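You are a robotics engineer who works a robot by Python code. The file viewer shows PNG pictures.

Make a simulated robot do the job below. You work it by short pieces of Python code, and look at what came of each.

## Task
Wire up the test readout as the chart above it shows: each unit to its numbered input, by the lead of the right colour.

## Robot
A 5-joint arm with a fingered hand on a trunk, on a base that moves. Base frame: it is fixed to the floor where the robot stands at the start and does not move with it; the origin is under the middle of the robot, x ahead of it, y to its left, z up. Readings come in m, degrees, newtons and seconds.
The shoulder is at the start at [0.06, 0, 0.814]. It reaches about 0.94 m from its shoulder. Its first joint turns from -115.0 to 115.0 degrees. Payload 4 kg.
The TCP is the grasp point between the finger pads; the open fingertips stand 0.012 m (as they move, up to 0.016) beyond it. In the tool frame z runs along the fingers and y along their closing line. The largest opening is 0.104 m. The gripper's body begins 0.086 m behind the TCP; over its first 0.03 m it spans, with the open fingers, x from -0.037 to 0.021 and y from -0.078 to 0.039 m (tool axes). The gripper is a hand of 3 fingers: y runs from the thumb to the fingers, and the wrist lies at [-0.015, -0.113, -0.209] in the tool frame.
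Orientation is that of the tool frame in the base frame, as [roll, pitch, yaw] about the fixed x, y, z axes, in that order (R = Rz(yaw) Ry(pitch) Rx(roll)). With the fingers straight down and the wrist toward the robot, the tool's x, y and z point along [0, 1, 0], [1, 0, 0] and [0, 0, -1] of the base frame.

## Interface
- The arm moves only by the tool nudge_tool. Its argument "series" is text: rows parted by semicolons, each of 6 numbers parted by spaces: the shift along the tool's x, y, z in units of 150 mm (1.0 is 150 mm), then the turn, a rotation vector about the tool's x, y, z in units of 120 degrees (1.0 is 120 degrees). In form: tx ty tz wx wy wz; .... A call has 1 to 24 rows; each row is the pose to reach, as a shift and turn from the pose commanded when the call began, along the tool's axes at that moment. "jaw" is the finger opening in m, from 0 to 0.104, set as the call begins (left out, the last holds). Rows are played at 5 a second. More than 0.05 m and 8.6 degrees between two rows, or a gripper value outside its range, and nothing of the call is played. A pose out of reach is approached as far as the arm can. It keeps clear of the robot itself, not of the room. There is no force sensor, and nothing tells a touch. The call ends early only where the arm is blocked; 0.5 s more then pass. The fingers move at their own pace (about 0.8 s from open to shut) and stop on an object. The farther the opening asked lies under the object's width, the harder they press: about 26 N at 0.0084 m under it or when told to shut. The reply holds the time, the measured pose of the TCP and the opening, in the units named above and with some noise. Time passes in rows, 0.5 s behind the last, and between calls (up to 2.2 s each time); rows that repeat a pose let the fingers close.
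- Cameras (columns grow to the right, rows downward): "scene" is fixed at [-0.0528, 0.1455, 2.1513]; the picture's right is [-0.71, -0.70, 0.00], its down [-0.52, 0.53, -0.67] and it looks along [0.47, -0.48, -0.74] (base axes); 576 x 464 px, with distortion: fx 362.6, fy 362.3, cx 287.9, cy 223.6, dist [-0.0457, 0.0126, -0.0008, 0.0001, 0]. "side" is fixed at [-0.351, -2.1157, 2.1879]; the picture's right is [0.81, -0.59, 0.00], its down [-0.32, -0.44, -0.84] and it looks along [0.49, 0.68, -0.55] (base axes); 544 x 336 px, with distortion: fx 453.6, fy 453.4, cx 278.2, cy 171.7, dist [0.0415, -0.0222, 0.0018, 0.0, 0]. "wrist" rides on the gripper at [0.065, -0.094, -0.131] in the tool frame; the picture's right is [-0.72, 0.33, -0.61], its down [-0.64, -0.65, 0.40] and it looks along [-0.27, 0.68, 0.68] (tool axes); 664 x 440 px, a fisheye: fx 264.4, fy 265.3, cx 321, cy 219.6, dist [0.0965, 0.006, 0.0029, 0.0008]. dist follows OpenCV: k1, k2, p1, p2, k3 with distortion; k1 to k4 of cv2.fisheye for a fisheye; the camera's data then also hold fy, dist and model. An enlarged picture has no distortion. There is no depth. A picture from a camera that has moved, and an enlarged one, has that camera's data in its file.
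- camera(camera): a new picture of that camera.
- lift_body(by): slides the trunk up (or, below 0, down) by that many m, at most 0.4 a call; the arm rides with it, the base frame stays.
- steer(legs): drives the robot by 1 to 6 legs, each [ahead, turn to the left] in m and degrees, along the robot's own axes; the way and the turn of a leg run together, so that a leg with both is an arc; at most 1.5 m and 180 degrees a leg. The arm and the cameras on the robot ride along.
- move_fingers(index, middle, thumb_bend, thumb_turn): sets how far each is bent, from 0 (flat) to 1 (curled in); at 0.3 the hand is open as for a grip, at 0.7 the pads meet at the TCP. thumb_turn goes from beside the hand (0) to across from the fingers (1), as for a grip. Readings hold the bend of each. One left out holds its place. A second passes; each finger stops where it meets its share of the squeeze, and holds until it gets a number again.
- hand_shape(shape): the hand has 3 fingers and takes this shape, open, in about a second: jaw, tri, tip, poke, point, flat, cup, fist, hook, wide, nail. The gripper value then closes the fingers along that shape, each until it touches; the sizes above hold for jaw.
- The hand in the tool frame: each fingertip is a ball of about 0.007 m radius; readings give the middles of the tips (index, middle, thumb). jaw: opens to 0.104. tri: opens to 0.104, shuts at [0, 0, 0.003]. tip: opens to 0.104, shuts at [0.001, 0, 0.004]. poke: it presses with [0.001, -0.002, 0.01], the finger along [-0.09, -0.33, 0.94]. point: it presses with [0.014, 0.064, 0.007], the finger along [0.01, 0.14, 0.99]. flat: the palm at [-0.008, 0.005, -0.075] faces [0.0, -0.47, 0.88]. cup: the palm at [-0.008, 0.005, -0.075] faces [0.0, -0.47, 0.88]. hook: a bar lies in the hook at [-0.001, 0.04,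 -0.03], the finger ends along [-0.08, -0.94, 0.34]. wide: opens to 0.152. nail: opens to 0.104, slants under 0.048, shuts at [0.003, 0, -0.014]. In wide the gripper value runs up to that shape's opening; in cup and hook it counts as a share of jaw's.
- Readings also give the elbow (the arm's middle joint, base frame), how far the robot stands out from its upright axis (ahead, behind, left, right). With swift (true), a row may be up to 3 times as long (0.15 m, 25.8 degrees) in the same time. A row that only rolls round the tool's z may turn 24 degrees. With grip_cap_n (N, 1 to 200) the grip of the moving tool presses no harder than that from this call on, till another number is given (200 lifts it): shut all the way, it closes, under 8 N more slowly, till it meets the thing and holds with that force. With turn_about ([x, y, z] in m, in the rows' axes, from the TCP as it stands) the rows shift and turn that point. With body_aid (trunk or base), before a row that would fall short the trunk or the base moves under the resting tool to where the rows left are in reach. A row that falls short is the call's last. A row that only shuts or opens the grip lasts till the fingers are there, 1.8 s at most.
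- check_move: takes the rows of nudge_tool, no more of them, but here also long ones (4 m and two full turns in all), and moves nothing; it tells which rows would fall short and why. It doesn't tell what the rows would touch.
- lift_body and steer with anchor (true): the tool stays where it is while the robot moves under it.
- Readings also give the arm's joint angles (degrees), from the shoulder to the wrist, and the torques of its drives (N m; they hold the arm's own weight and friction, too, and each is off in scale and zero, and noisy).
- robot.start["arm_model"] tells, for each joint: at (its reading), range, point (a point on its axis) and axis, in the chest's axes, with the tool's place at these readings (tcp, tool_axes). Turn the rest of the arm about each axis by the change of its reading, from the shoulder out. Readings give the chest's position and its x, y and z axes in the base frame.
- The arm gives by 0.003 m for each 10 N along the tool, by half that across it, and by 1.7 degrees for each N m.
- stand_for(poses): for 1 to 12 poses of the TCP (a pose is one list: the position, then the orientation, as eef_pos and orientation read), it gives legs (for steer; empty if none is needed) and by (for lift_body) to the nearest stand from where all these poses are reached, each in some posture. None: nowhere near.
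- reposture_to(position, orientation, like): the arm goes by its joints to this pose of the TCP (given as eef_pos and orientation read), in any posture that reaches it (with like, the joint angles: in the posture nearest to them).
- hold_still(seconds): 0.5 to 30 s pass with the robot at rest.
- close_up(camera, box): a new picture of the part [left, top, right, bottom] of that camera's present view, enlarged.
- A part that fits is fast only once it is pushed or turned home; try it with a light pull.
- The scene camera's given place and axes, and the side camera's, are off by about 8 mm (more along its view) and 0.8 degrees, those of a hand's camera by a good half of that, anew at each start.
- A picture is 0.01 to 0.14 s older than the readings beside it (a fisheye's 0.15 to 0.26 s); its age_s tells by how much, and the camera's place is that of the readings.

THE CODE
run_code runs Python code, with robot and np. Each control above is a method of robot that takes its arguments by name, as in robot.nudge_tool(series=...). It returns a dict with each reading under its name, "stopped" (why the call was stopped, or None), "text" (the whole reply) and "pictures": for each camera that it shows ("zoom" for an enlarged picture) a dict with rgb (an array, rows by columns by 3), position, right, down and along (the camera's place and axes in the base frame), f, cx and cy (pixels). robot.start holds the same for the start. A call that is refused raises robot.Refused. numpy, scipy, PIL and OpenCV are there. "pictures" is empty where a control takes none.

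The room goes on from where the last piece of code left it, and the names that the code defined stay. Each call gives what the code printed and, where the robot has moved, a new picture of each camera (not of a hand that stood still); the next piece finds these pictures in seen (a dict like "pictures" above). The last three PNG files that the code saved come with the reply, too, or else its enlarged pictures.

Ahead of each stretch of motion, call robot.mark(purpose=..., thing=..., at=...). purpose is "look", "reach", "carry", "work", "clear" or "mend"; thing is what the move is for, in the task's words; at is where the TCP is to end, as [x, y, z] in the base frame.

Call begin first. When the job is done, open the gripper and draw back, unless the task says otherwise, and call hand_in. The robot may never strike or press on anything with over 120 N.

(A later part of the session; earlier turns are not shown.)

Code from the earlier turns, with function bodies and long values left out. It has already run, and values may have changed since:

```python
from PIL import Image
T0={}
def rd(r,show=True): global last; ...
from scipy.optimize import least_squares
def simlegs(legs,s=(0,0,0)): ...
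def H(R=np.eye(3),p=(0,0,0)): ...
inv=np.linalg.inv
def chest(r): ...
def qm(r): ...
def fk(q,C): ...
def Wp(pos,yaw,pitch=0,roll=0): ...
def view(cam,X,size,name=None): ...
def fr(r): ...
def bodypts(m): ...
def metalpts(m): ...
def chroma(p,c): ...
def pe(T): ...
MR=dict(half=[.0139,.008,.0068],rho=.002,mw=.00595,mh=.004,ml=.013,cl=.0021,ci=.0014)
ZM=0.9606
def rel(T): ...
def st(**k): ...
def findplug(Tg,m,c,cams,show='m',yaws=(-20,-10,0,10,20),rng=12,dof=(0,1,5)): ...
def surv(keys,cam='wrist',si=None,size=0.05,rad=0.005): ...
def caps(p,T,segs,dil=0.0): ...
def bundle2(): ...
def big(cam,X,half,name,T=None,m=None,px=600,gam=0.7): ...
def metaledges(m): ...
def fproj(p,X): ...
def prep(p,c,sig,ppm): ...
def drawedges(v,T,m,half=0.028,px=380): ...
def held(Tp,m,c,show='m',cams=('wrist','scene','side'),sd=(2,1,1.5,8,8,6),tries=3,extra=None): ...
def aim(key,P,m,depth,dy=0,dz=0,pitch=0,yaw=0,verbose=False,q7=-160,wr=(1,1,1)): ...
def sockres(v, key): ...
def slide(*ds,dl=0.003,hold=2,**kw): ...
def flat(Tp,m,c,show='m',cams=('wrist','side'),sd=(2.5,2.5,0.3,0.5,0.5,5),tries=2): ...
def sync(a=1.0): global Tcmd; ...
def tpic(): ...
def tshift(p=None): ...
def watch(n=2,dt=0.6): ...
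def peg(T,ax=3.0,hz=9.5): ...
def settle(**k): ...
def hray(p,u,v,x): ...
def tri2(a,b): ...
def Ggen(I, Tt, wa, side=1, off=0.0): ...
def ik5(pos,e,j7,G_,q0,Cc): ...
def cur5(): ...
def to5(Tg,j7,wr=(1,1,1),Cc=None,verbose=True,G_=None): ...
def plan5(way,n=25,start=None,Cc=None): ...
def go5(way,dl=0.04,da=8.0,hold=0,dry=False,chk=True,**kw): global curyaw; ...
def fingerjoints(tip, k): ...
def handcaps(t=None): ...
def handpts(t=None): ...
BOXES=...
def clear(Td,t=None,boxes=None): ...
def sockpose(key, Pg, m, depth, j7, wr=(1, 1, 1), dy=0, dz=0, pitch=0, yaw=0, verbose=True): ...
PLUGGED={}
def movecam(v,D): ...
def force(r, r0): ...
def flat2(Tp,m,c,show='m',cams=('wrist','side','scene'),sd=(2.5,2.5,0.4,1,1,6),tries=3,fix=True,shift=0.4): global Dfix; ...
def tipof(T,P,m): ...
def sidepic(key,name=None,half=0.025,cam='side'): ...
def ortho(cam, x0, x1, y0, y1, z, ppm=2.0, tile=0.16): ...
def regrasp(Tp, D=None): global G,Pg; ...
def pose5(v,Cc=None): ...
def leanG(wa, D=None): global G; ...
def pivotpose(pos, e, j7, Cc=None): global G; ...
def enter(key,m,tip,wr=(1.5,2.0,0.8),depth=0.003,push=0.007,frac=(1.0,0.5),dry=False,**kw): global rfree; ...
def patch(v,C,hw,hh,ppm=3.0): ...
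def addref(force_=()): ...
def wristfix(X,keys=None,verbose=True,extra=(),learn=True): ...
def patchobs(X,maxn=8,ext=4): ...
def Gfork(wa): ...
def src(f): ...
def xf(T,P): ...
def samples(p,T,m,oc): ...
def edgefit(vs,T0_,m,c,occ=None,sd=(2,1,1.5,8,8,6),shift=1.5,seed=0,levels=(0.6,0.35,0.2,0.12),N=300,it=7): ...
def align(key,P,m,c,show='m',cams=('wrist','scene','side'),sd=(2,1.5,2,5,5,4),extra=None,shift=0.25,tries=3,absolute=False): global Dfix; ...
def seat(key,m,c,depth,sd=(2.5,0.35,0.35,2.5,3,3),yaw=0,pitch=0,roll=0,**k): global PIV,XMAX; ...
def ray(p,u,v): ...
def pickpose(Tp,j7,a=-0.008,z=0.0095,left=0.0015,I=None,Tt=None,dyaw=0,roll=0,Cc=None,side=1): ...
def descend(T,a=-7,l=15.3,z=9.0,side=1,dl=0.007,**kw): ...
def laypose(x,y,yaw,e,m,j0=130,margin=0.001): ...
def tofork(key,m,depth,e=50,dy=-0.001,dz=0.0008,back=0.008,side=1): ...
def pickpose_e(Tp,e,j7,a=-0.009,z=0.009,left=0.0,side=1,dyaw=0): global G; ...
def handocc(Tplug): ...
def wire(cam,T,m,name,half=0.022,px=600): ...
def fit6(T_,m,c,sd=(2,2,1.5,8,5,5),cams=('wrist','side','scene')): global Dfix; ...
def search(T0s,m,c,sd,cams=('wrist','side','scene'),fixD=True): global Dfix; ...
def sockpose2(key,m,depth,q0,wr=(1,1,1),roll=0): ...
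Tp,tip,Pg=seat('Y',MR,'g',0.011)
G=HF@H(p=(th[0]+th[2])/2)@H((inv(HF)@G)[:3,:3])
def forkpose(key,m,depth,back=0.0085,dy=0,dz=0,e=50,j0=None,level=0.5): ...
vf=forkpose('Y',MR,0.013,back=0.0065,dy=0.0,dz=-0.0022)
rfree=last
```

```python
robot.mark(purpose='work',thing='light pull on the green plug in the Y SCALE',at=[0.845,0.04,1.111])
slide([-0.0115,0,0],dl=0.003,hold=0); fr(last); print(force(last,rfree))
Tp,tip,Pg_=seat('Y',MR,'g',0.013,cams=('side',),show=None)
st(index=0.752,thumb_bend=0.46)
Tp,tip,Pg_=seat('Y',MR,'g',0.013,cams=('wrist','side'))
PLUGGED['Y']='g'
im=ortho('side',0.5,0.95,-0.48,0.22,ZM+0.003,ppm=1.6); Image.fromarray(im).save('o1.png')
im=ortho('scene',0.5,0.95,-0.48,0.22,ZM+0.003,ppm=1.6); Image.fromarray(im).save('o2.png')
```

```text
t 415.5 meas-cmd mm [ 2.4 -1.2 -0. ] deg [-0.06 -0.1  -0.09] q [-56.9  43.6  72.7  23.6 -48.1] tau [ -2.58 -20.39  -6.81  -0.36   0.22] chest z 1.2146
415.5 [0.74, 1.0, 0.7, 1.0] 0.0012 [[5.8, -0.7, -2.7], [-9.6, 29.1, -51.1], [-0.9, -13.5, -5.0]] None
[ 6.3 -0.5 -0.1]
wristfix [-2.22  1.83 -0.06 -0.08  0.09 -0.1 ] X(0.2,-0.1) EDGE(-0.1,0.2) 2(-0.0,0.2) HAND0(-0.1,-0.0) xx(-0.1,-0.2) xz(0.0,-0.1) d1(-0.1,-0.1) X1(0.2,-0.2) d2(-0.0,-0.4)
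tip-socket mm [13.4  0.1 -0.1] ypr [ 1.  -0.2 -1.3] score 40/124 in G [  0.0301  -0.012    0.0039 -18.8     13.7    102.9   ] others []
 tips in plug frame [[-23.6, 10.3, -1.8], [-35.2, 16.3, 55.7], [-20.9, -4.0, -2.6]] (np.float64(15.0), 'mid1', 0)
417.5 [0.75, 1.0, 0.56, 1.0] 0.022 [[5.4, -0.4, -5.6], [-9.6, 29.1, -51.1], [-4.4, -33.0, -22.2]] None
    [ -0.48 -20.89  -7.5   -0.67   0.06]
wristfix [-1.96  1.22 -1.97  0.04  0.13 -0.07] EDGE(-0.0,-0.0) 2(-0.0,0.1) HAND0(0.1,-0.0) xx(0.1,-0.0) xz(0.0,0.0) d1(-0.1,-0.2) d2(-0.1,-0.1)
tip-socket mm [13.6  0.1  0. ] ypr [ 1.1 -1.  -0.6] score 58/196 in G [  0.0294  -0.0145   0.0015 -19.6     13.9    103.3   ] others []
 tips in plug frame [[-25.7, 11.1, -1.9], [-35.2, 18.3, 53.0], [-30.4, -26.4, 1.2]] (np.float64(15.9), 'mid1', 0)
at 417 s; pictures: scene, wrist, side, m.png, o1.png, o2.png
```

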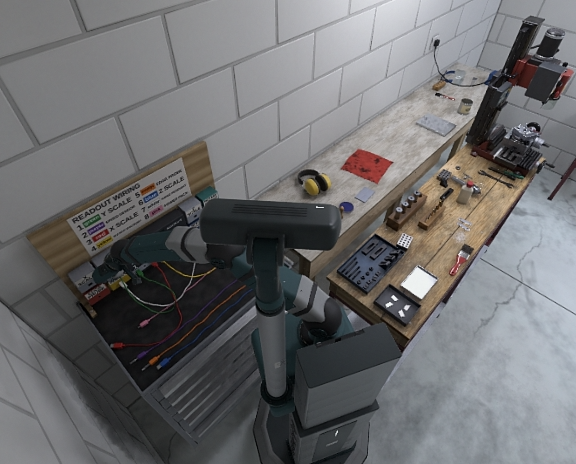

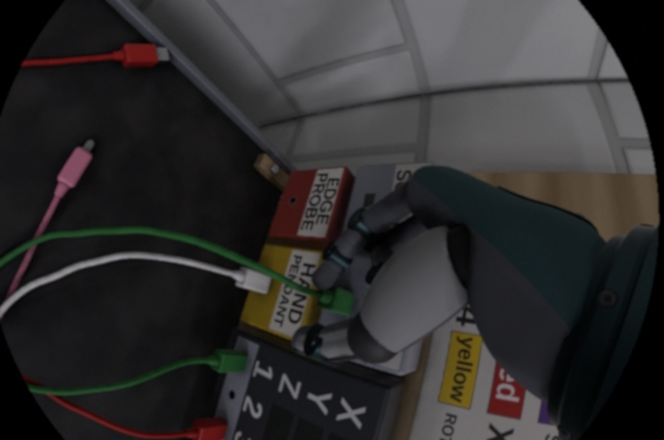

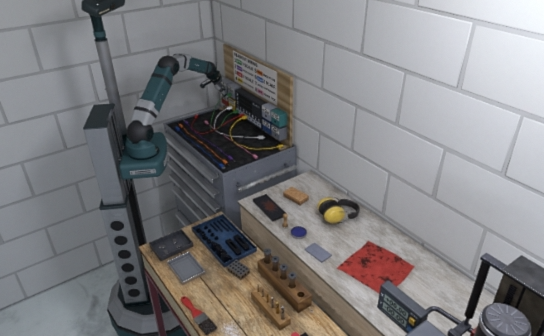

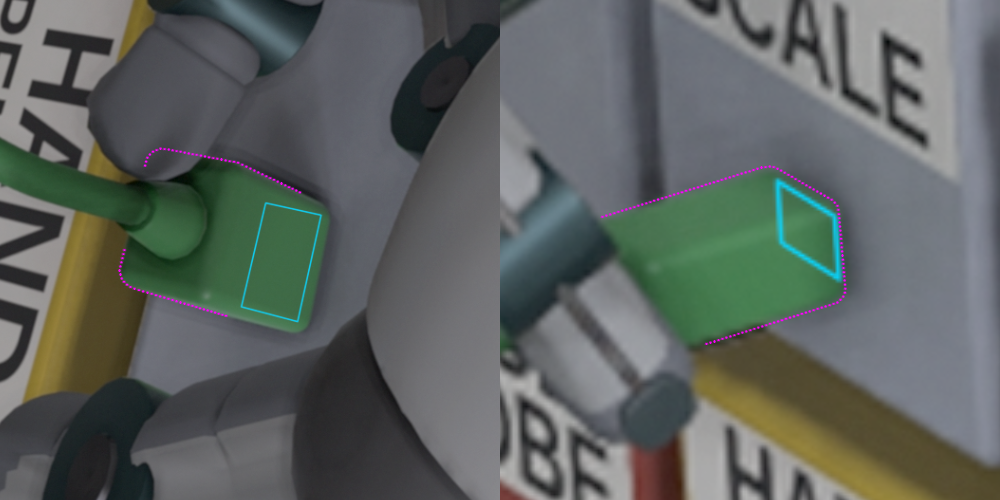

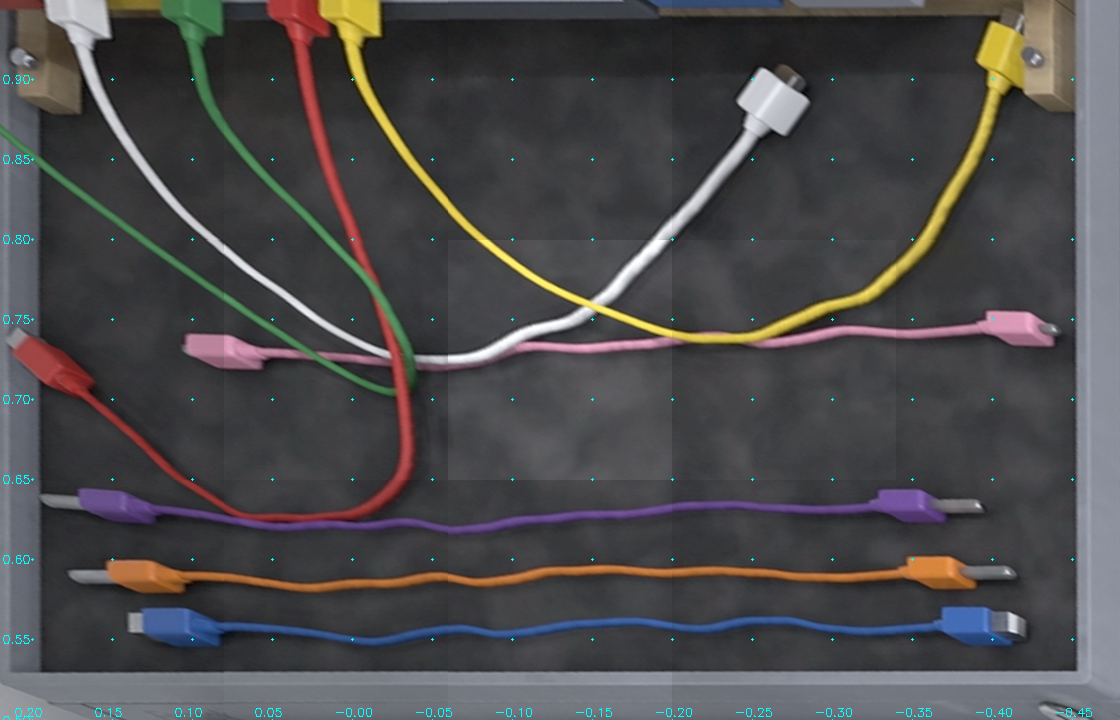

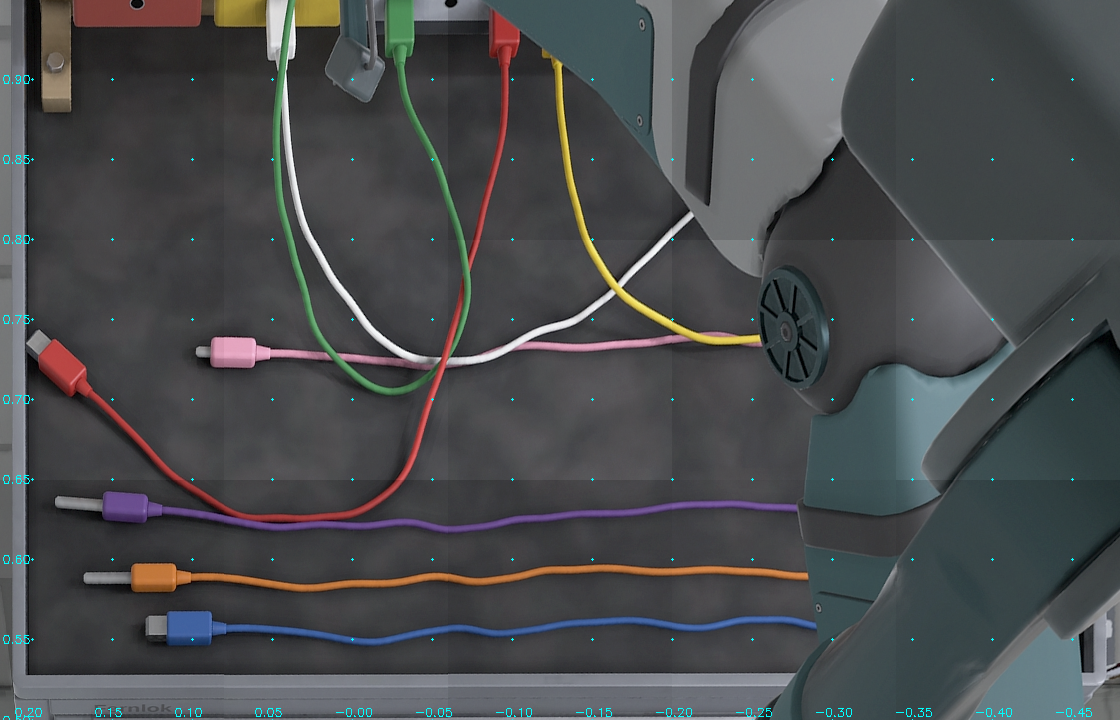

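```python
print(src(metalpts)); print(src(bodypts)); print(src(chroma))
MJ={'half':[0.01385,0.00615,0.00615],'rho':0.002,'mr':0.003175,'ml':0.030,'cl':0.0015,'ci':0.001}
To=findplug(Wp([0.586,0.123,ZM+0.00615],90),MJ,'o',('scene','side'))
Tpu=findplug(Wp([0.631,0.141,ZM+0.00615],86),MJ,'p',('scene','side'),show='m2')
Tb=findplug(Wp([0.555,0.101,ZM+0.0068],90),MR,'b',('scene','side'),show='m3')
```

```text
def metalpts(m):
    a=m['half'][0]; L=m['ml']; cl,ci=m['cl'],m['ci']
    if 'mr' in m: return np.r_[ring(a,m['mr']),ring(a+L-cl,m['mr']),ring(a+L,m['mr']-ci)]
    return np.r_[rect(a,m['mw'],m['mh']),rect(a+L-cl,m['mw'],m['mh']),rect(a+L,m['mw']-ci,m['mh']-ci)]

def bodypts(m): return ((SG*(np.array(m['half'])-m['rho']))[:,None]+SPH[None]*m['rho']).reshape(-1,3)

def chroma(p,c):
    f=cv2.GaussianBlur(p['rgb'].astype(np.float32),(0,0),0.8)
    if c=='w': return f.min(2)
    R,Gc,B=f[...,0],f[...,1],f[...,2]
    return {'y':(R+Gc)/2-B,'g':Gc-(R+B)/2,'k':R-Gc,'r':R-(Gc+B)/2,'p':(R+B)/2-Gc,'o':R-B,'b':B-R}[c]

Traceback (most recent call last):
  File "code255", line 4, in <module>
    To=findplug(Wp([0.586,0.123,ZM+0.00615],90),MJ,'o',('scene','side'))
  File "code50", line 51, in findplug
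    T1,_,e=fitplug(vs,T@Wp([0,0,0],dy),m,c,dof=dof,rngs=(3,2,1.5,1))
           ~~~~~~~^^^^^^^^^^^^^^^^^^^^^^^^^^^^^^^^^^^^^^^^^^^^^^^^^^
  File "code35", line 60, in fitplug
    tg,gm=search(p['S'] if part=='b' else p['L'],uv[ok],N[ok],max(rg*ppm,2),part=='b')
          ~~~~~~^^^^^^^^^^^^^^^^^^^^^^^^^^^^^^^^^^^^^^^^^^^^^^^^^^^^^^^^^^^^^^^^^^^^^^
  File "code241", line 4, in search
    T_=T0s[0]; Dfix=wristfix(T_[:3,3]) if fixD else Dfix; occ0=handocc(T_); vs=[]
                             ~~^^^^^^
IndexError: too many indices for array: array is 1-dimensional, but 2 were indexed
at 417 s; pictures: 5033_zoom.png, 5035_zoom.png
```

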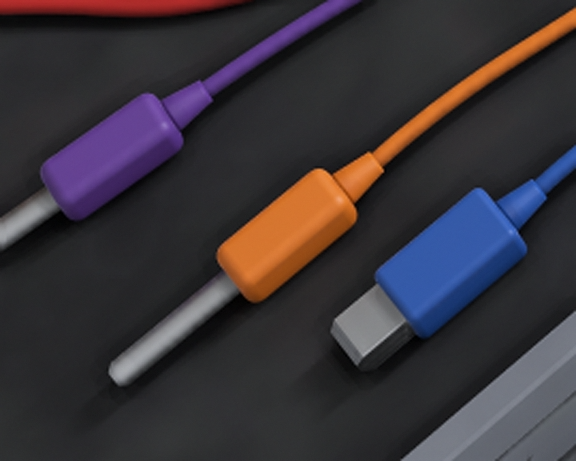

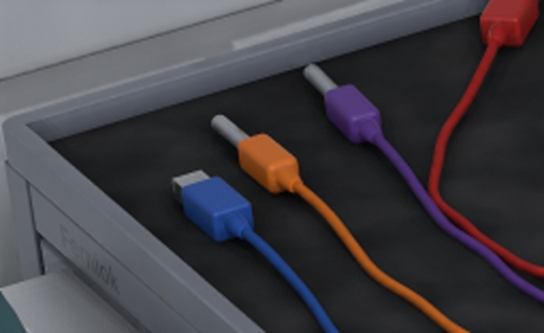

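```python
msearch=search
import linecache,ast
def restore(name,files=None):
    for fn in sorted([k for k in linecache.cache if k.startswith('code') and k[4:].isdigit()],key=lambda k:int(k[4:])):
        s=''.join(linecache.getlines(fn))
        try: tr=ast.parse(s)
        except Exception: continue
        for nd in tr.body:
            if isinstance(nd,ast.FunctionDef) and nd.name==name: print(fn,[a.arg for a in nd.args.args]); yield fn,ast.get_source_segment(s,nd)
L_=list(restore('search'))
for nm in ('ray','wire','fit6','laypose','tofork','big','restore'): print(nm,[z[0] for z in restore(nm)])
exec([z[1] for z in L_ if 'T0s' not in z[1]][-1],globals())
To=findplug(Wp([0.586,0.123,ZM+0.00615],90),MJ,'o',('scene','side'))
Tpu=findplug(Wp([0.631,0.141,ZM+0.00615],86),MJ,'p',('scene','side'),show='m2')
Tb=findplug(Wp([0.555,0.101,ZM+0.0068],90),MR,'b',('scene','side'),show='m3')
```

```text
code35 ['S', 'uv', 'N', 'rng', 'signed', 'thr']
code241 ['T0s', 'm', 'c', 'sd', 'cams', 'fixD']
code5 ['p', 'u', 'v']
code193 ['p', 'u', 'v']
ray ['code5', 'code193']
code230 ['cam', 'T', 'm', 'name', 'half', 'px']
wire ['code230']
code235 ['T_', 'm', 'c', 'sd', 'cams']
fit6 ['code235']
code196 ['x', 'y', 'yaw', 'e', 'm', 'j0', 'margin']
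laypose ['code196']
code212 ['key', 'm', 'depth', 'e', 'dy', 'dz', 'back', 'side']
tofork ['code212']
code55 ['cam', 'X', 'half', 'name', 'T', 'm', 'px', 'gam']
big ['code55']
code256 ['name', 'files']
restore ['code256']
found [ 0.587   0.1238  0.9668 90.4     0.      0.    ] err 0.15
found [ 0.6309  0.1416  0.9668 85.6     0.      0.    ] err 0.06
found [ 0.555   0.1018  0.9674 90.2     0.      0.    ] err 0.05
at 417 s; pictures: m.png, m2.png, m3.png
```

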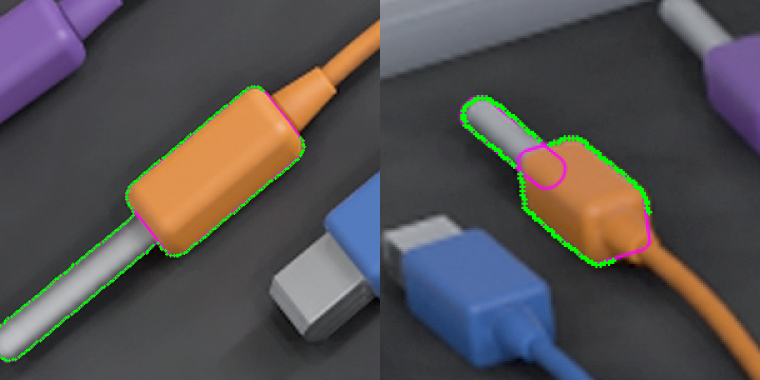

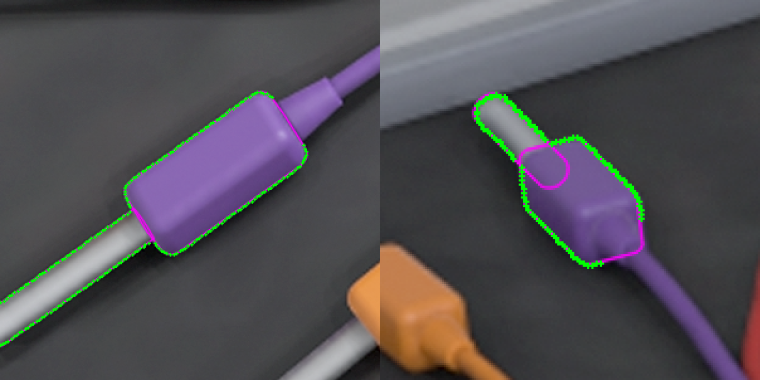

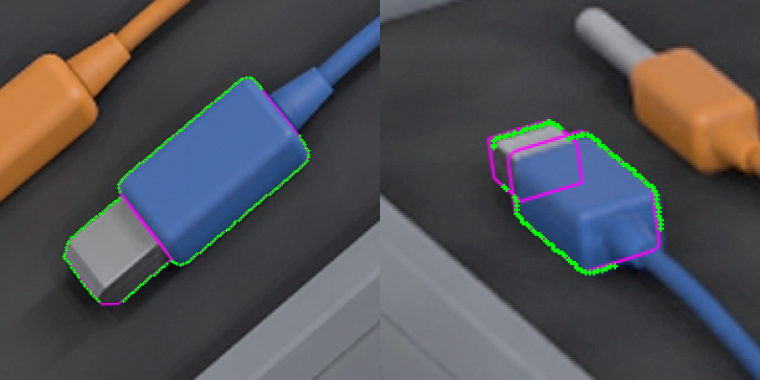

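```python
rs=[z[1] for z in restore('ray')]; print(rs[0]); exec(rs[0],globals())
BOXES['Yplug']=([0.853,0.042,1.103],[0.9,0.059,1.117]); BOXES['HANDplug']=([0.853,0.042,1.023],[0.9,0.059,1.037])
def axispose(key,m,depth,e0,j0,Cc=None,yaw=0,pitch=0,verbose=True,dy=0,dz=0):
    # hand state with the plug's axis along +X (roll free) and its tip 'depth' inside
    Cc=chest(last) if Cc is None else Cc; Gt=G@Pg@H(p=[m['half'][0]+m['ml'],0,0]); P=T0[key]+[depth,dy,dz]; want=Wp([0,0,0],yaw,pitch)[:3,0]
    def f(x):
        q,_=ik5(P,x[0],x[1],Gt,qm(last),Cc); return (fk(q,Cc)@Gt)[:3,0]-want
    s=least_squares(f,[e0,j0],diff_step=1e-3,x_scale=50); q,er=ik5(P,*s.x,Gt,qm(last),Cc); T=fk(q,Cc); v=np.r_[(T@G)[:3,3],s.x]
    if verbose: print(np.round(v,4),'q',np.round(q,1),'plug',pe(T@G@Pg)[3:],'err',round(er*1000,1),{k:(float(c[0]),c[1]) for k,c in clear([T]).items() if c[0]<50})
    return v,T
Gs=G.copy()
Go,vo=pickpose(To,60,a=-0.005,z=0.0085,left=-0.002,side=-1); G=Go; Pg=inv(pose5(vo)@G)@To; print(pe(Pg),clear([pose5(vo)]))
for d in (-0.004,0.010,0.018): axispose('EDGE',MJ,d,60,130)
G=Gs
```

```text
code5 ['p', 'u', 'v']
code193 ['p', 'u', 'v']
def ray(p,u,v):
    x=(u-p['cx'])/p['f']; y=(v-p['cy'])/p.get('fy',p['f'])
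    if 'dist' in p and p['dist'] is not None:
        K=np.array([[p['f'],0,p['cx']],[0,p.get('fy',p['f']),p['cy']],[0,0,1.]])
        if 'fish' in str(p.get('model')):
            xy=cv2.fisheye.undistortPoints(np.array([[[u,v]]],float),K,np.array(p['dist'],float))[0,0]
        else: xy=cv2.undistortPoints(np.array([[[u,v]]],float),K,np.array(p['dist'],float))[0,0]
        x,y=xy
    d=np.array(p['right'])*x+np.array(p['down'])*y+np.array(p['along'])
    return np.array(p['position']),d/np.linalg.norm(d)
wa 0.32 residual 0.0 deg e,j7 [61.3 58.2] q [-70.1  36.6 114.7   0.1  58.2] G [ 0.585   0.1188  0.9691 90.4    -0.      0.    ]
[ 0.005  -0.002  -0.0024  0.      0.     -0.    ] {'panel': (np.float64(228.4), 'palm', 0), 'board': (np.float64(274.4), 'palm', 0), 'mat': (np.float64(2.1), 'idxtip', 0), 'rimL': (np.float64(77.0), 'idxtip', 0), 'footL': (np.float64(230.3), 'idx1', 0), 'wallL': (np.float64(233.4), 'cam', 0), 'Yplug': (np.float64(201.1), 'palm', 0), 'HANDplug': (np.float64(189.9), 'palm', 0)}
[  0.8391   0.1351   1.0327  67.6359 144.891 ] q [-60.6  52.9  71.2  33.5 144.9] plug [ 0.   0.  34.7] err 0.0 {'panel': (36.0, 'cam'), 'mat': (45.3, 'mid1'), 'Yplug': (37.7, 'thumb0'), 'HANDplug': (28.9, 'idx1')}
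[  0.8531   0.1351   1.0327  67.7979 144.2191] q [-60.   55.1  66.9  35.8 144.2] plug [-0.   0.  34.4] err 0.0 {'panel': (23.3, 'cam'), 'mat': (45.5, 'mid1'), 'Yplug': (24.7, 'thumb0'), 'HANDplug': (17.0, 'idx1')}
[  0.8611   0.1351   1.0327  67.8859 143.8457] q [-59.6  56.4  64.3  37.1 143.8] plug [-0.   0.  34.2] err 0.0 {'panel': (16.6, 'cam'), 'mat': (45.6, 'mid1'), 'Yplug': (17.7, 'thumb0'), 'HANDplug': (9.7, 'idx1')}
at 417 s; pictures: none, as the robot has not moved
```

```python
robot.mark(purpose='reach',thing='orange lead, left plug',at=[0.585,0.119,0.969])
G=Go.copy(); Pg=inv(pose5(vo)@G)@To; c5=cur5(); print(np.round(c5,3))
way=[c5+[-0.012,0.003,0.03,1,2],[0.74,0.09,1.15,56,-10],[0.61,0.117,1.05,60,45],vo+[0,0,0.022,0,0]]
go5(way,hold=1)
st(index=0.752,thumb_bend=0.515)
To1=flat2(To,MJ,'o')
```

```text
[  0.852   0.043   1.11   50.014 -47.898]
clear mm {'panel': (np.float64(17.5), 'mid1', 0), 'board': (np.float64(63.5), 'mid1', 0), 'mat': (np.float64(24.1), 'idxtip', 99), 'rimL': (np.float64(78.3), 'idxtip', 99), 'footL': (np.float64(155.5), 'idx2', 0), 'wallL': (np.float64(227.3), 'palm', 36), 'Yplug': (np.float64(-6.8), 'idxtip', 0), 'HANDplug': (np.float64(66.7), 'idxtip', 0)}
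Traceback (most recent call last):
  File "code258", line 5, in <module>
    go5(way,hold=1)
    ~~~^^^^^^^^^^^^
  File "code93", line 37, in go5
    if chk and min(v[0] for v in cl.values())<-0.5: raise RuntimeError('would touch')
                                                    ^^^^^^^^^^^^^^^^^^^^^^^^^^^^^^^^^
RuntimeError: would touch
at 417 s; pictures: none, as the robot has not moved
```

```python
go5(way,hold=1,chk=False)
st(index=0.752,thumb_bend=0.515)
To1=flat2(To,MJ,'o')
```

```text
clear mm {'panel': (np.float64(17.5), 'mid1', 0), 'board': (np.float64(63.5), 'mid1', 0), 'mat': (np.float64(24.1), 'idxtip', 99), 'rimL': (np.float64(78.3), 'idxtip', 99), 'footL': (np.float64(155.5), 'idx2', 0), 'wallL': (np.float64(227.3), 'palm', 36), 'Yplug': (np.float64(-6.8), 'idxtip', 0), 'HANDplug': (np.float64(66.7), 'idxtip', 0)}
t 420.8 meas-cmd mm [ 0.8  2.  -0.7] deg [ 0.14 -0.08 -0.21] q [-70.1  33.8 114.9   2.6  58.4] tau [ -0.12 -16.39  -5.57  -0.5   -0.01] chest z 1.2146
421.6 [0.75, 1.0, 0.58, 1.0] 0.0158 [[5.4, -0.4, -5.6], [-9.6, 29.1, -51.1], [-3.0, -27.2, -19.1]] None
    [ -0.22 -15.97  -5.25  -0.56   0.03]
no panel features seen
plug [ 0.5873  0.1229  0.9666 90.2     1.2     1.9   ] score 399/638 [array([-0.2, -0.1]), array([-0.7,  0.6])] []
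 tips in plug frame [[-2.3, -13.1, 25.2], [-5.6, 17.8, 25.7]] above mat [30.8 32.4] true-cmd [ 1.   2.1 -0.3]
at 422 s; pictures: scene, wrist, side, m.png
```

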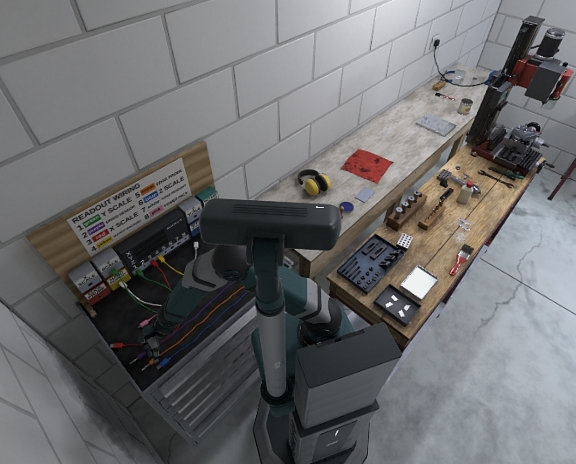

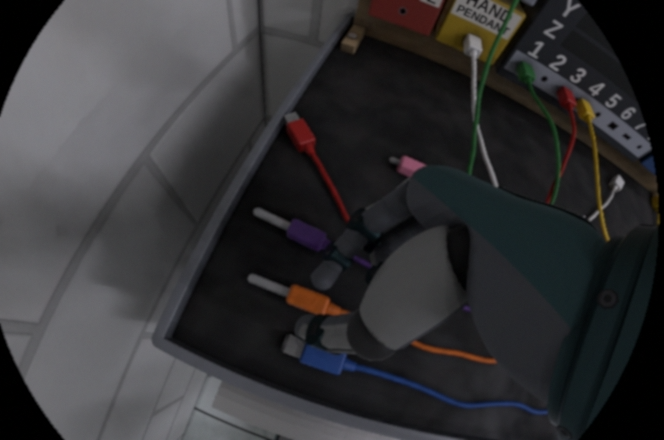

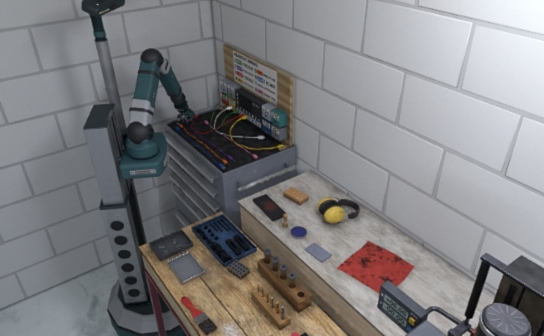

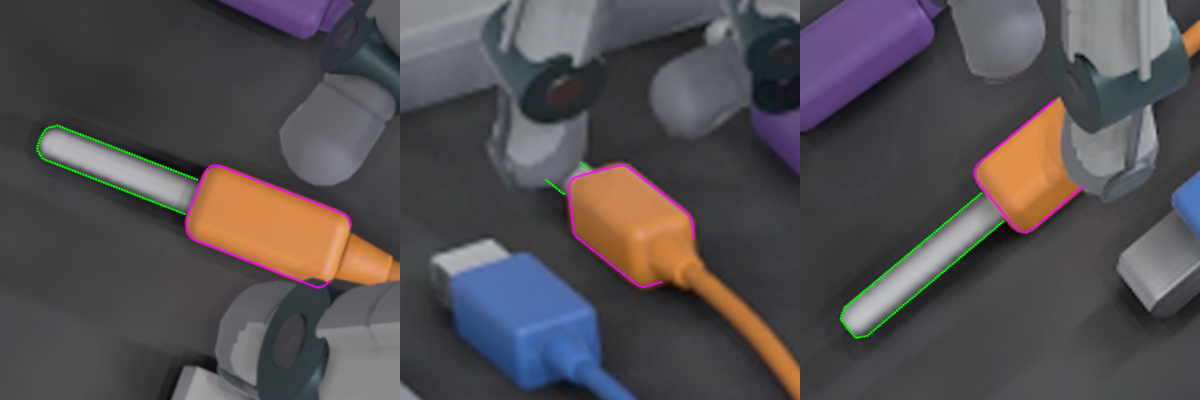

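```python
descend(To1,a=-4.5,l=14.0,z=7.6,side=-1,grip_cap_n=13)
st(thumb_bend=0.67)
slide([0,0,0.0006],hold=0)
To1=flat2(To1,MJ,'o',sd=(2.5,2.5,0.8,6,2,5))
```

```text
t 422.9 meas-cmd mm [ 0.8  2.1 -0.6] deg [ 0.14 -0.08 -0.01] q [-69.9  36.8 114.7  -0.3  58.2] tau [ -0.45 -16.25  -4.58  -0.44   0.03] chest z 1.2146
424.2 [0.75, 1.0, 0.69, 1.0] 0.0097 [[6.7, -0.8, -4.9], [-9.6, 29.1, -51.1], [-2.2, -22.6, -10.7]] None
    [ -0.12 -11.71  -4.14  -0.58  -0.01]
t 424.9 meas-cmd mm [-3.2  2.7  1.9] deg [-0.19  0.28 -0.09] q [-70.2  36.4 114.6   0.7  58.5] tau [  0.59 -11.5   -3.82  -0.64  -0.12] chest z 1.2147
no panel features seen
plug [ 0.5853  0.1244  0.9665 97.5    -0.7     5.8   ] score 329/521 [array([ 0.7, -0.1]), array([-0.4, -0.3])] []
 tips in plug frame [[-5.3, -11.2, 3.7], [-4.9, 10.8, 0.1]] above mat [8.4 7.1] true-cmd [-3.2  2.8  1.9]
at 425 s; pictures: scene, wrist, side, m.png
```

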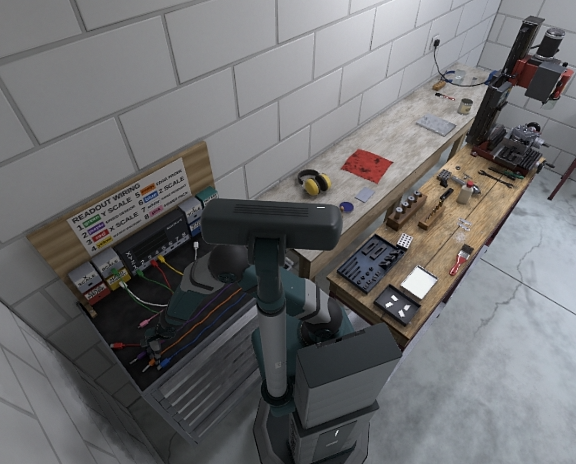

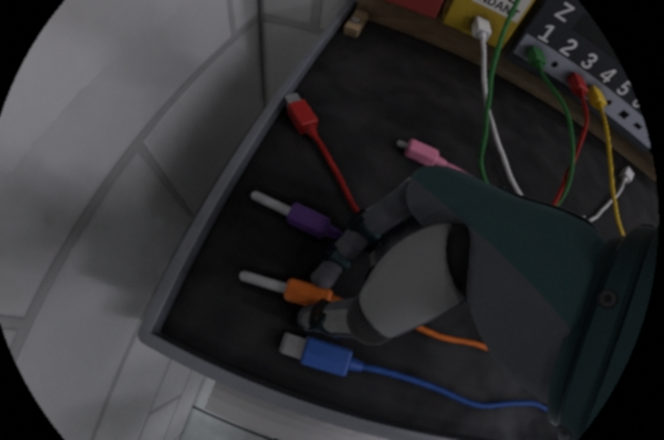

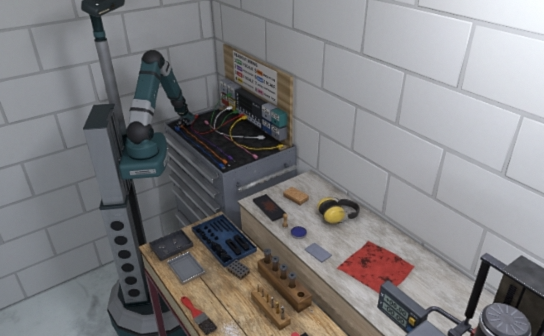

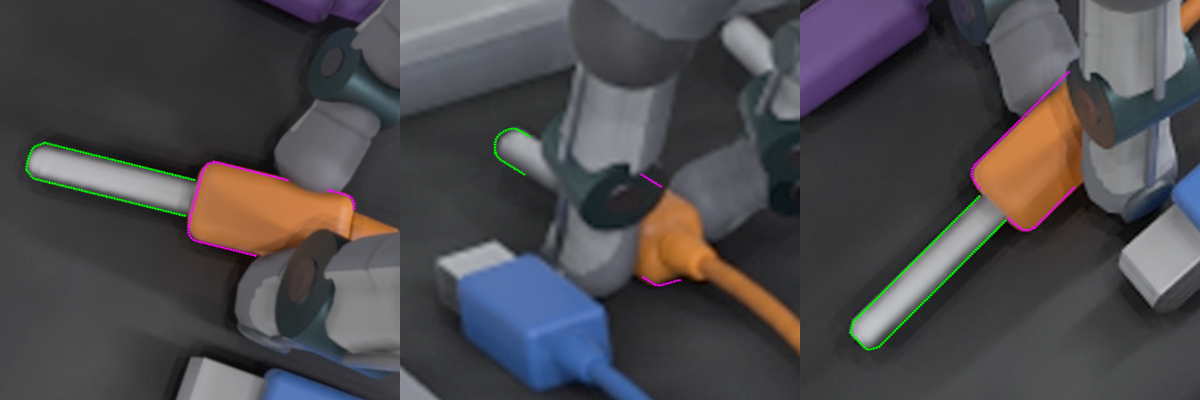

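```python
regrasp(To1)
v1,T1_=axispose('EDGE',MJ,-0.007,62,140); c5=cur5()
robot.mark(purpose='carry',thing='orange lead, left plug, to the EDGE PROBE',at=[0.85,0.135,1.033])
way=[c5+[0.002,0.001,0.028,0,1],[0.68,0.15,1.04,63,95],[0.80,0.18,1.05,v1[3],v1[4]-3],v1+[-0.008,0.003,0.001,0,0],v1]
go5(way,dl=0.03,hold=3,chk=False); fr(last)
Tp,tip,Pg=align('EDGE',Pg,MJ,'o',sd=(2,2,2,6,6,6),tries=4)
im=ortho('side',0.5,0.95,-0.48,0.22,ZM+0.003,ppm=1.5); Image.fromarray(im).save('o1.png')
```

```text
w in plug frame [ 0.259 -0.478 -0.84 ] pinch a,u [-5.1  1.9]
[  0.836    0.1335   1.0311  71.9997 151.2063] q [-61.1  54.2  66.9  40.9 151.2] plug [-0.   0.  39.8] err 0.0 {'panel': (33.9, 'cam'), 'mat': (49.5, 'idx1'), 'Yplug': (40.7, 'thumb0'), 'HANDplug': (37.7, 'idx1')}
clear mm {'panel': (np.float64(33.9), 'cam', 124), 'board': (np.float64(75.9), 'cam', 124), 'mat': (np.float64(-2.9), 'thumbtip', 0), 'rimL': (np.float64(68.3), 'idxtip', 110), 'footL': (np.float64(60.0), 'thumbtip', 124), 'wallL': (np.float64(174.5), 'thumbtip', 109), 'Yplug': (np.float64(40.7), 'thumb0', 124), 'HANDplug': (np.float64(37.7), 'idx1', 124)}
t 429.2 meas-cmd mm [ 0.7  1.7 -2.6] deg [-0.    0.1  -0.01] q [-61.1  54.2  66.9  40.9 151.3] tau [ -0.5  -22.78  -7.14  -0.4    0.  ] chest z 1.2131
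429.2 [0.74, 1.0, 0.62, 1.0] 0.0074 [[6.5, 1.6, -1.3], [-9.6, 29.1, -51.1], [-4.8, -16.2, -8.4]] None
wristfix [-1.29 -0.08 -0.16  0.03 -0.16 -0.05] X(-0.1,-0.0) X0(0.2,0.2) Y1(0.0,-0.1)
tip-socket mm [-10.7  11.7   0.7] ypr [15.9 -6.3 36.6] score 232/493 in G [ 0.004  -0.0023 -0.0017 16.3     5.3    -1.6   ] others []
at 429 s; pictures: scene, wrist, side, m.png, o1.png
```

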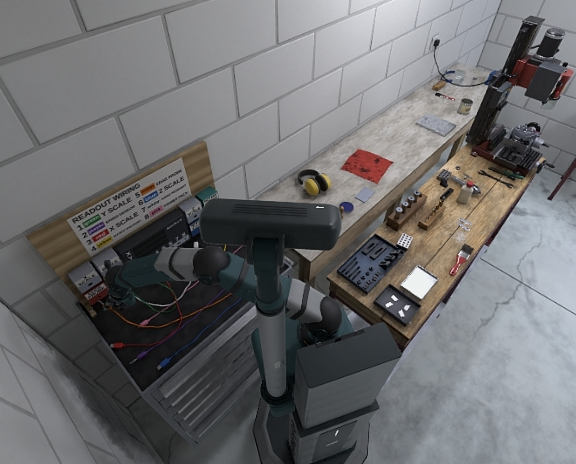

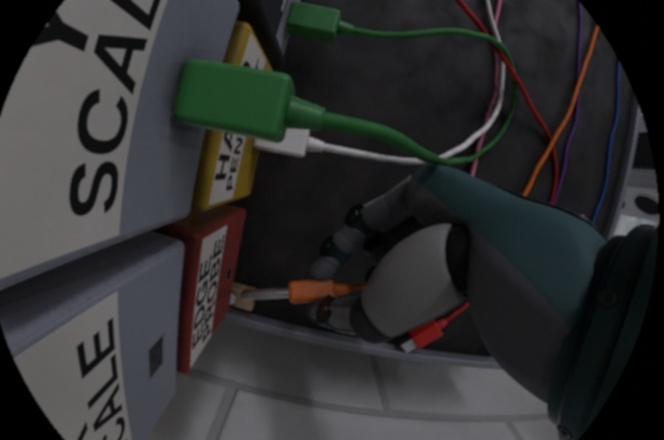

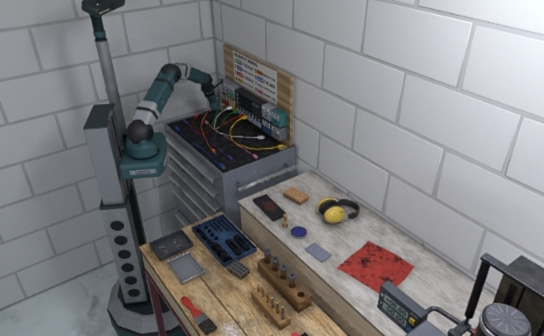

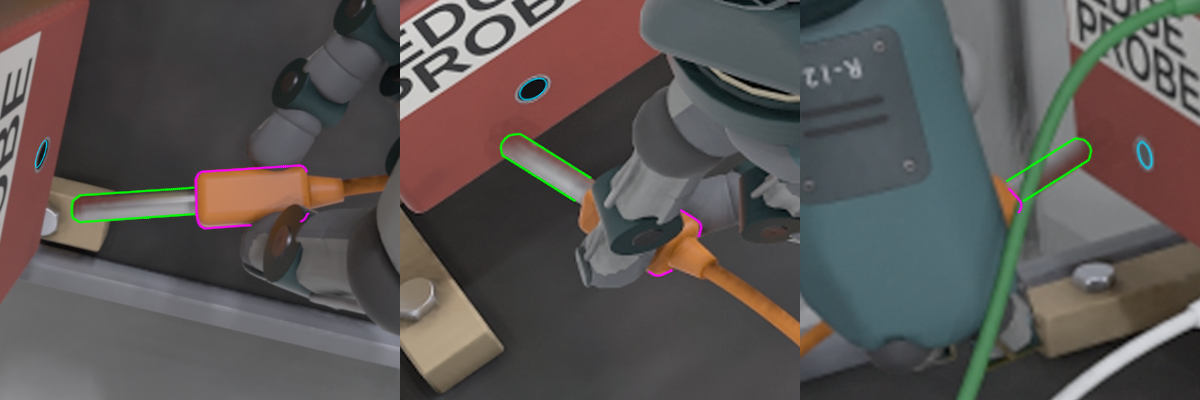

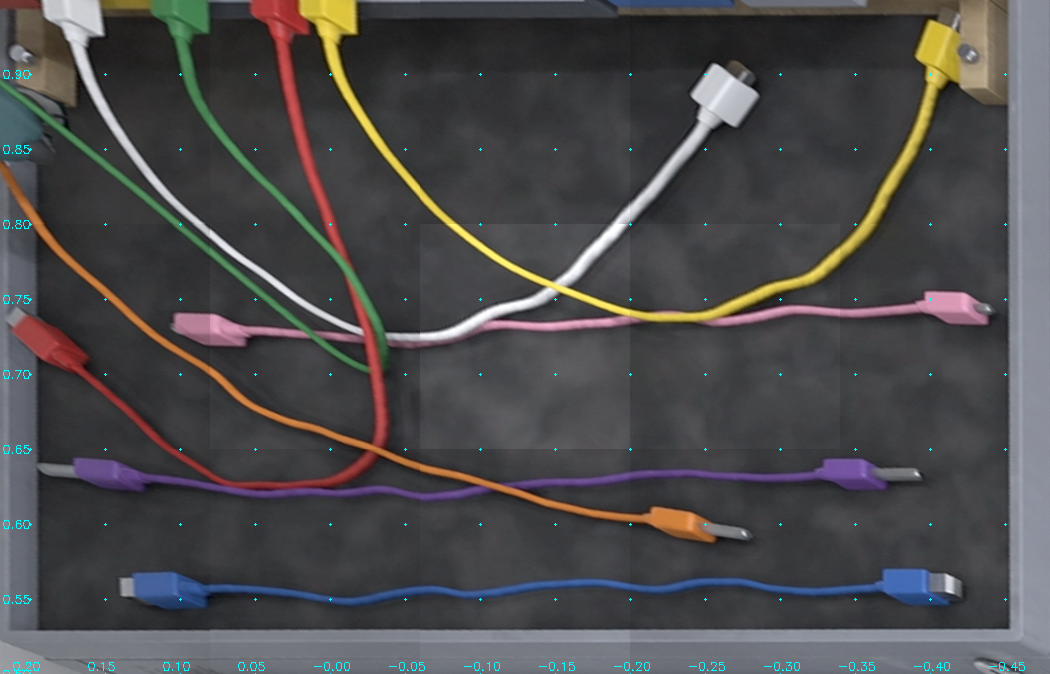

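```python
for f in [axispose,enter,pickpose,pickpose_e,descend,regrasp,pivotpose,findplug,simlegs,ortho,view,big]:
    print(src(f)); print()
print(pe(Pg), BOXES)
```

```text
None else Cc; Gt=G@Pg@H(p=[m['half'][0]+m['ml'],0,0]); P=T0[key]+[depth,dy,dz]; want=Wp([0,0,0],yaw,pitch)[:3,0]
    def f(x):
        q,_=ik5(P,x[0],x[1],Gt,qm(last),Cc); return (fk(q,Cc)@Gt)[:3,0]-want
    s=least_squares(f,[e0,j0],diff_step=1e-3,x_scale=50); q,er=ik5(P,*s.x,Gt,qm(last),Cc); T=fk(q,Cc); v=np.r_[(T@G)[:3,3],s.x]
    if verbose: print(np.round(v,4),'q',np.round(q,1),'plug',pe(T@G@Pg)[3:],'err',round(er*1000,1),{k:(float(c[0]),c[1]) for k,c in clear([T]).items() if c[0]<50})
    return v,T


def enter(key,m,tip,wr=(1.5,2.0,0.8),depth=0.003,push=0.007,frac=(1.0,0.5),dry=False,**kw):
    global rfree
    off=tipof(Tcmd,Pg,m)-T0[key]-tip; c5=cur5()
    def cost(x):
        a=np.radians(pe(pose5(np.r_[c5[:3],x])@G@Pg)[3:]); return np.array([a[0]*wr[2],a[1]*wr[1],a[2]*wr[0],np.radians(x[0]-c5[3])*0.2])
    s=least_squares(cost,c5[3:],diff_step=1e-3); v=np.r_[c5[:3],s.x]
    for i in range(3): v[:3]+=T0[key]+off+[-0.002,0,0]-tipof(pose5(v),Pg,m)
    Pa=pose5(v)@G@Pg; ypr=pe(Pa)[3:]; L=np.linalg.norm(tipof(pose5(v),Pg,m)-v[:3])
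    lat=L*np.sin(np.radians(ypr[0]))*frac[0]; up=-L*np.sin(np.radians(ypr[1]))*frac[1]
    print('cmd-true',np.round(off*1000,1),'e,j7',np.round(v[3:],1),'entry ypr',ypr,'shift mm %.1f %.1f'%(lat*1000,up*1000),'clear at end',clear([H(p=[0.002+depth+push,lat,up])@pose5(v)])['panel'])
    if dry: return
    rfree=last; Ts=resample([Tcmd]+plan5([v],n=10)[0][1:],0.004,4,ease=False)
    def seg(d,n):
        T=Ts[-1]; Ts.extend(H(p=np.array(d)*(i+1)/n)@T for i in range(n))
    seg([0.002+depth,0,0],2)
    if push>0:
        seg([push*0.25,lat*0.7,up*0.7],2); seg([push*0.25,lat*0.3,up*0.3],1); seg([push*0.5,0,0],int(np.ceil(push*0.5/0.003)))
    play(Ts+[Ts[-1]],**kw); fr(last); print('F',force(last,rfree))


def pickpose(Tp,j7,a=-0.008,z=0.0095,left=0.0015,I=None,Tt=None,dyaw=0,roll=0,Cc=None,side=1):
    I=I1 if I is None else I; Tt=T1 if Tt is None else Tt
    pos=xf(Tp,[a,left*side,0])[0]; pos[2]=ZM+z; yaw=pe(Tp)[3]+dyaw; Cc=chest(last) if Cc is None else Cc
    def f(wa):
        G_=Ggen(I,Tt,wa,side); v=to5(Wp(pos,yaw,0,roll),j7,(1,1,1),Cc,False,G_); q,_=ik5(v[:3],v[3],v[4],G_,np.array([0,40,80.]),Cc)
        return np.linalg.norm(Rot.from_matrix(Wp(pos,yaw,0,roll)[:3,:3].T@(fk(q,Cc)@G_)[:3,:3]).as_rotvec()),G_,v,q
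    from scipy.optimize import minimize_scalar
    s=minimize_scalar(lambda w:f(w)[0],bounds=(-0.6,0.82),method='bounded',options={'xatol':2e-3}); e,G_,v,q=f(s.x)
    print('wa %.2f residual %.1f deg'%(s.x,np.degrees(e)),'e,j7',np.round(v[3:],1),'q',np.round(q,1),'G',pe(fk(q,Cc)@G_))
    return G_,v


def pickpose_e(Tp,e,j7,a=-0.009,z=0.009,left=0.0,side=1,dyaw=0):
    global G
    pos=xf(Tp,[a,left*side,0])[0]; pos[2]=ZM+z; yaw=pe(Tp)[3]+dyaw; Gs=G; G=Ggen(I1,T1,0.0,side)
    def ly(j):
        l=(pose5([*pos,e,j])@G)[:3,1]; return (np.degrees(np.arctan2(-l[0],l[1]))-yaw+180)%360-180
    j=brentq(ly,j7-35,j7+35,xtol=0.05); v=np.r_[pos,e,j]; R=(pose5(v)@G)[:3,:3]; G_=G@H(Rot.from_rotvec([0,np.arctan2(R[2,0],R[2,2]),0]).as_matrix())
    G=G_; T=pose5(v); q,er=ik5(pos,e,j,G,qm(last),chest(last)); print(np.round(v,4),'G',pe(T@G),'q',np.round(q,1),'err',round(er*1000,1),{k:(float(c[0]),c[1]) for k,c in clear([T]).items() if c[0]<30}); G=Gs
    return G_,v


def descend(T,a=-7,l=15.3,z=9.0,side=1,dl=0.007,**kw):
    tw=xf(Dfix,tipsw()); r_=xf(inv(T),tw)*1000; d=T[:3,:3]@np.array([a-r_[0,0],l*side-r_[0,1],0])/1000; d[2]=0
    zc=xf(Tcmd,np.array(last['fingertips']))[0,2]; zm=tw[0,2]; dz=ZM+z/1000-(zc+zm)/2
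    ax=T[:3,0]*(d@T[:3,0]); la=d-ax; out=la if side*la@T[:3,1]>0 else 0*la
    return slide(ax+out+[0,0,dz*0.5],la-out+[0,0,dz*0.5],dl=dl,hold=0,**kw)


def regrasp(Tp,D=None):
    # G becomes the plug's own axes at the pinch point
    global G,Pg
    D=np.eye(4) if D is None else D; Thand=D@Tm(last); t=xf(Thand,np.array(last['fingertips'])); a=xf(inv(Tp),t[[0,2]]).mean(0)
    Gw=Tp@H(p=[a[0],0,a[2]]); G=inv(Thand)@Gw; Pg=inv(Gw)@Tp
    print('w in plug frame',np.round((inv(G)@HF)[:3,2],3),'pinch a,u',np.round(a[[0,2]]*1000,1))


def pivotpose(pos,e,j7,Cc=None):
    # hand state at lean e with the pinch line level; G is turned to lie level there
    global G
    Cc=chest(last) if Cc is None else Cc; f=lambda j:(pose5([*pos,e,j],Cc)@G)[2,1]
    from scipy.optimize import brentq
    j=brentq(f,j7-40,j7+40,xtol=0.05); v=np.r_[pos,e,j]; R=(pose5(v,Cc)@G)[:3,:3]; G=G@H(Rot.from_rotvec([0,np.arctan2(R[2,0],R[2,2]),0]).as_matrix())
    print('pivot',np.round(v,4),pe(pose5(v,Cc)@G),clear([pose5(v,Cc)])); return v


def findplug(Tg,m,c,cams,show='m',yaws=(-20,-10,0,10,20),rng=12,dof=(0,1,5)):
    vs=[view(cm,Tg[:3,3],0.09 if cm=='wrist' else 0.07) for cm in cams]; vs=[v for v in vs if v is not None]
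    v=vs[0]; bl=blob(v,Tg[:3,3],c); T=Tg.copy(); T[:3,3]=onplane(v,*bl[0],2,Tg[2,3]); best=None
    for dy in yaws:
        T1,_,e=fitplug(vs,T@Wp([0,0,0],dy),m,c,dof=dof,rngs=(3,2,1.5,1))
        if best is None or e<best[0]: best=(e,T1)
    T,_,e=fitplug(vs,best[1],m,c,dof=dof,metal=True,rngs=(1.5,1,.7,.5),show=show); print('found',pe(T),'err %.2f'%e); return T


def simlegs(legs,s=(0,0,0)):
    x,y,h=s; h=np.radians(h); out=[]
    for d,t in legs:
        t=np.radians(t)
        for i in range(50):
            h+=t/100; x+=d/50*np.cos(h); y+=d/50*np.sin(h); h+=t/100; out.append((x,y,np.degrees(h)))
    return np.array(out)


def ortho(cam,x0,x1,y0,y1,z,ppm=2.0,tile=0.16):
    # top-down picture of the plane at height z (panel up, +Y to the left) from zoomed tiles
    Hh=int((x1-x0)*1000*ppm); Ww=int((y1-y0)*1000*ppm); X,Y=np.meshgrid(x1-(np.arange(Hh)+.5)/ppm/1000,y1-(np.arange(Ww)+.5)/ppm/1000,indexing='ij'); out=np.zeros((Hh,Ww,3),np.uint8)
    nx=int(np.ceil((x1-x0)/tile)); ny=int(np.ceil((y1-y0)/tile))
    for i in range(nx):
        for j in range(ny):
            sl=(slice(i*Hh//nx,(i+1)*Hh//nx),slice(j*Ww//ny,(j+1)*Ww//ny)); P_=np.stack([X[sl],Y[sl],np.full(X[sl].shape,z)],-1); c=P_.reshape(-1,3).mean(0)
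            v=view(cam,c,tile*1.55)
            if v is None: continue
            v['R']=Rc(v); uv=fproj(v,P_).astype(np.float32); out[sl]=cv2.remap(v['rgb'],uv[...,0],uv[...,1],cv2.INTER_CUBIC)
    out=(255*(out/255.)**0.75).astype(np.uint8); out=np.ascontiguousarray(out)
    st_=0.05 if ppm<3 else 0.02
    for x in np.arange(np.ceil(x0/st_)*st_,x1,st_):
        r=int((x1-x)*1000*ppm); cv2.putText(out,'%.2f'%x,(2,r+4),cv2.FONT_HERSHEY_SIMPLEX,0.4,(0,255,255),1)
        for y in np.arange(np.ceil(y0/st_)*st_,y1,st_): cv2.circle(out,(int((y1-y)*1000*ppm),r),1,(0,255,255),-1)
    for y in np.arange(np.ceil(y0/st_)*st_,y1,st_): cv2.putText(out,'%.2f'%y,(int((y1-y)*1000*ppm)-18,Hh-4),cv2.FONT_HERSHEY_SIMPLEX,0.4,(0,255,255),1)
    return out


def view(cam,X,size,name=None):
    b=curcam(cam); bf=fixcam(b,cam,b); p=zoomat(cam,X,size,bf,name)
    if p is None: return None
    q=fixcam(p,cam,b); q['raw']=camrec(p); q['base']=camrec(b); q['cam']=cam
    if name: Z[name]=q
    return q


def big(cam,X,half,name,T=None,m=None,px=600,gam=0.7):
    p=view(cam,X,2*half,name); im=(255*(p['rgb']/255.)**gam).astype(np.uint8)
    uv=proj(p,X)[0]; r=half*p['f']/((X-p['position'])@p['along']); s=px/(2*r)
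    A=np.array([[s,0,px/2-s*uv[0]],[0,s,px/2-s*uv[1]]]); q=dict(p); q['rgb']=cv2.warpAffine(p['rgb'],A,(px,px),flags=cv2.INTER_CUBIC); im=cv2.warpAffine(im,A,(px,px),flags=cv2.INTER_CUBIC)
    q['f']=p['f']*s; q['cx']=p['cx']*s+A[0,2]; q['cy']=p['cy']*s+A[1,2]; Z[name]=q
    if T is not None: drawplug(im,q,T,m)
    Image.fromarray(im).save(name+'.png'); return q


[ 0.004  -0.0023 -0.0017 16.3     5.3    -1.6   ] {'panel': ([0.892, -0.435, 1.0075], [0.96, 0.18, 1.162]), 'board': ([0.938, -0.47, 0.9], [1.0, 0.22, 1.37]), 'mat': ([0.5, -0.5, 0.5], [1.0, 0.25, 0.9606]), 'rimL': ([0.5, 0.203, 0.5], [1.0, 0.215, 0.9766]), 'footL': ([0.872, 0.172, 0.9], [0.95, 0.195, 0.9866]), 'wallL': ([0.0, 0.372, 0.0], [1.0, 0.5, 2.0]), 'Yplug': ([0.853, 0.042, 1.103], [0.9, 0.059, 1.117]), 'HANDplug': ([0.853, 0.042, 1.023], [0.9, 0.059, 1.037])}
at 429 s; pictures: none, as the robot has not moved
```

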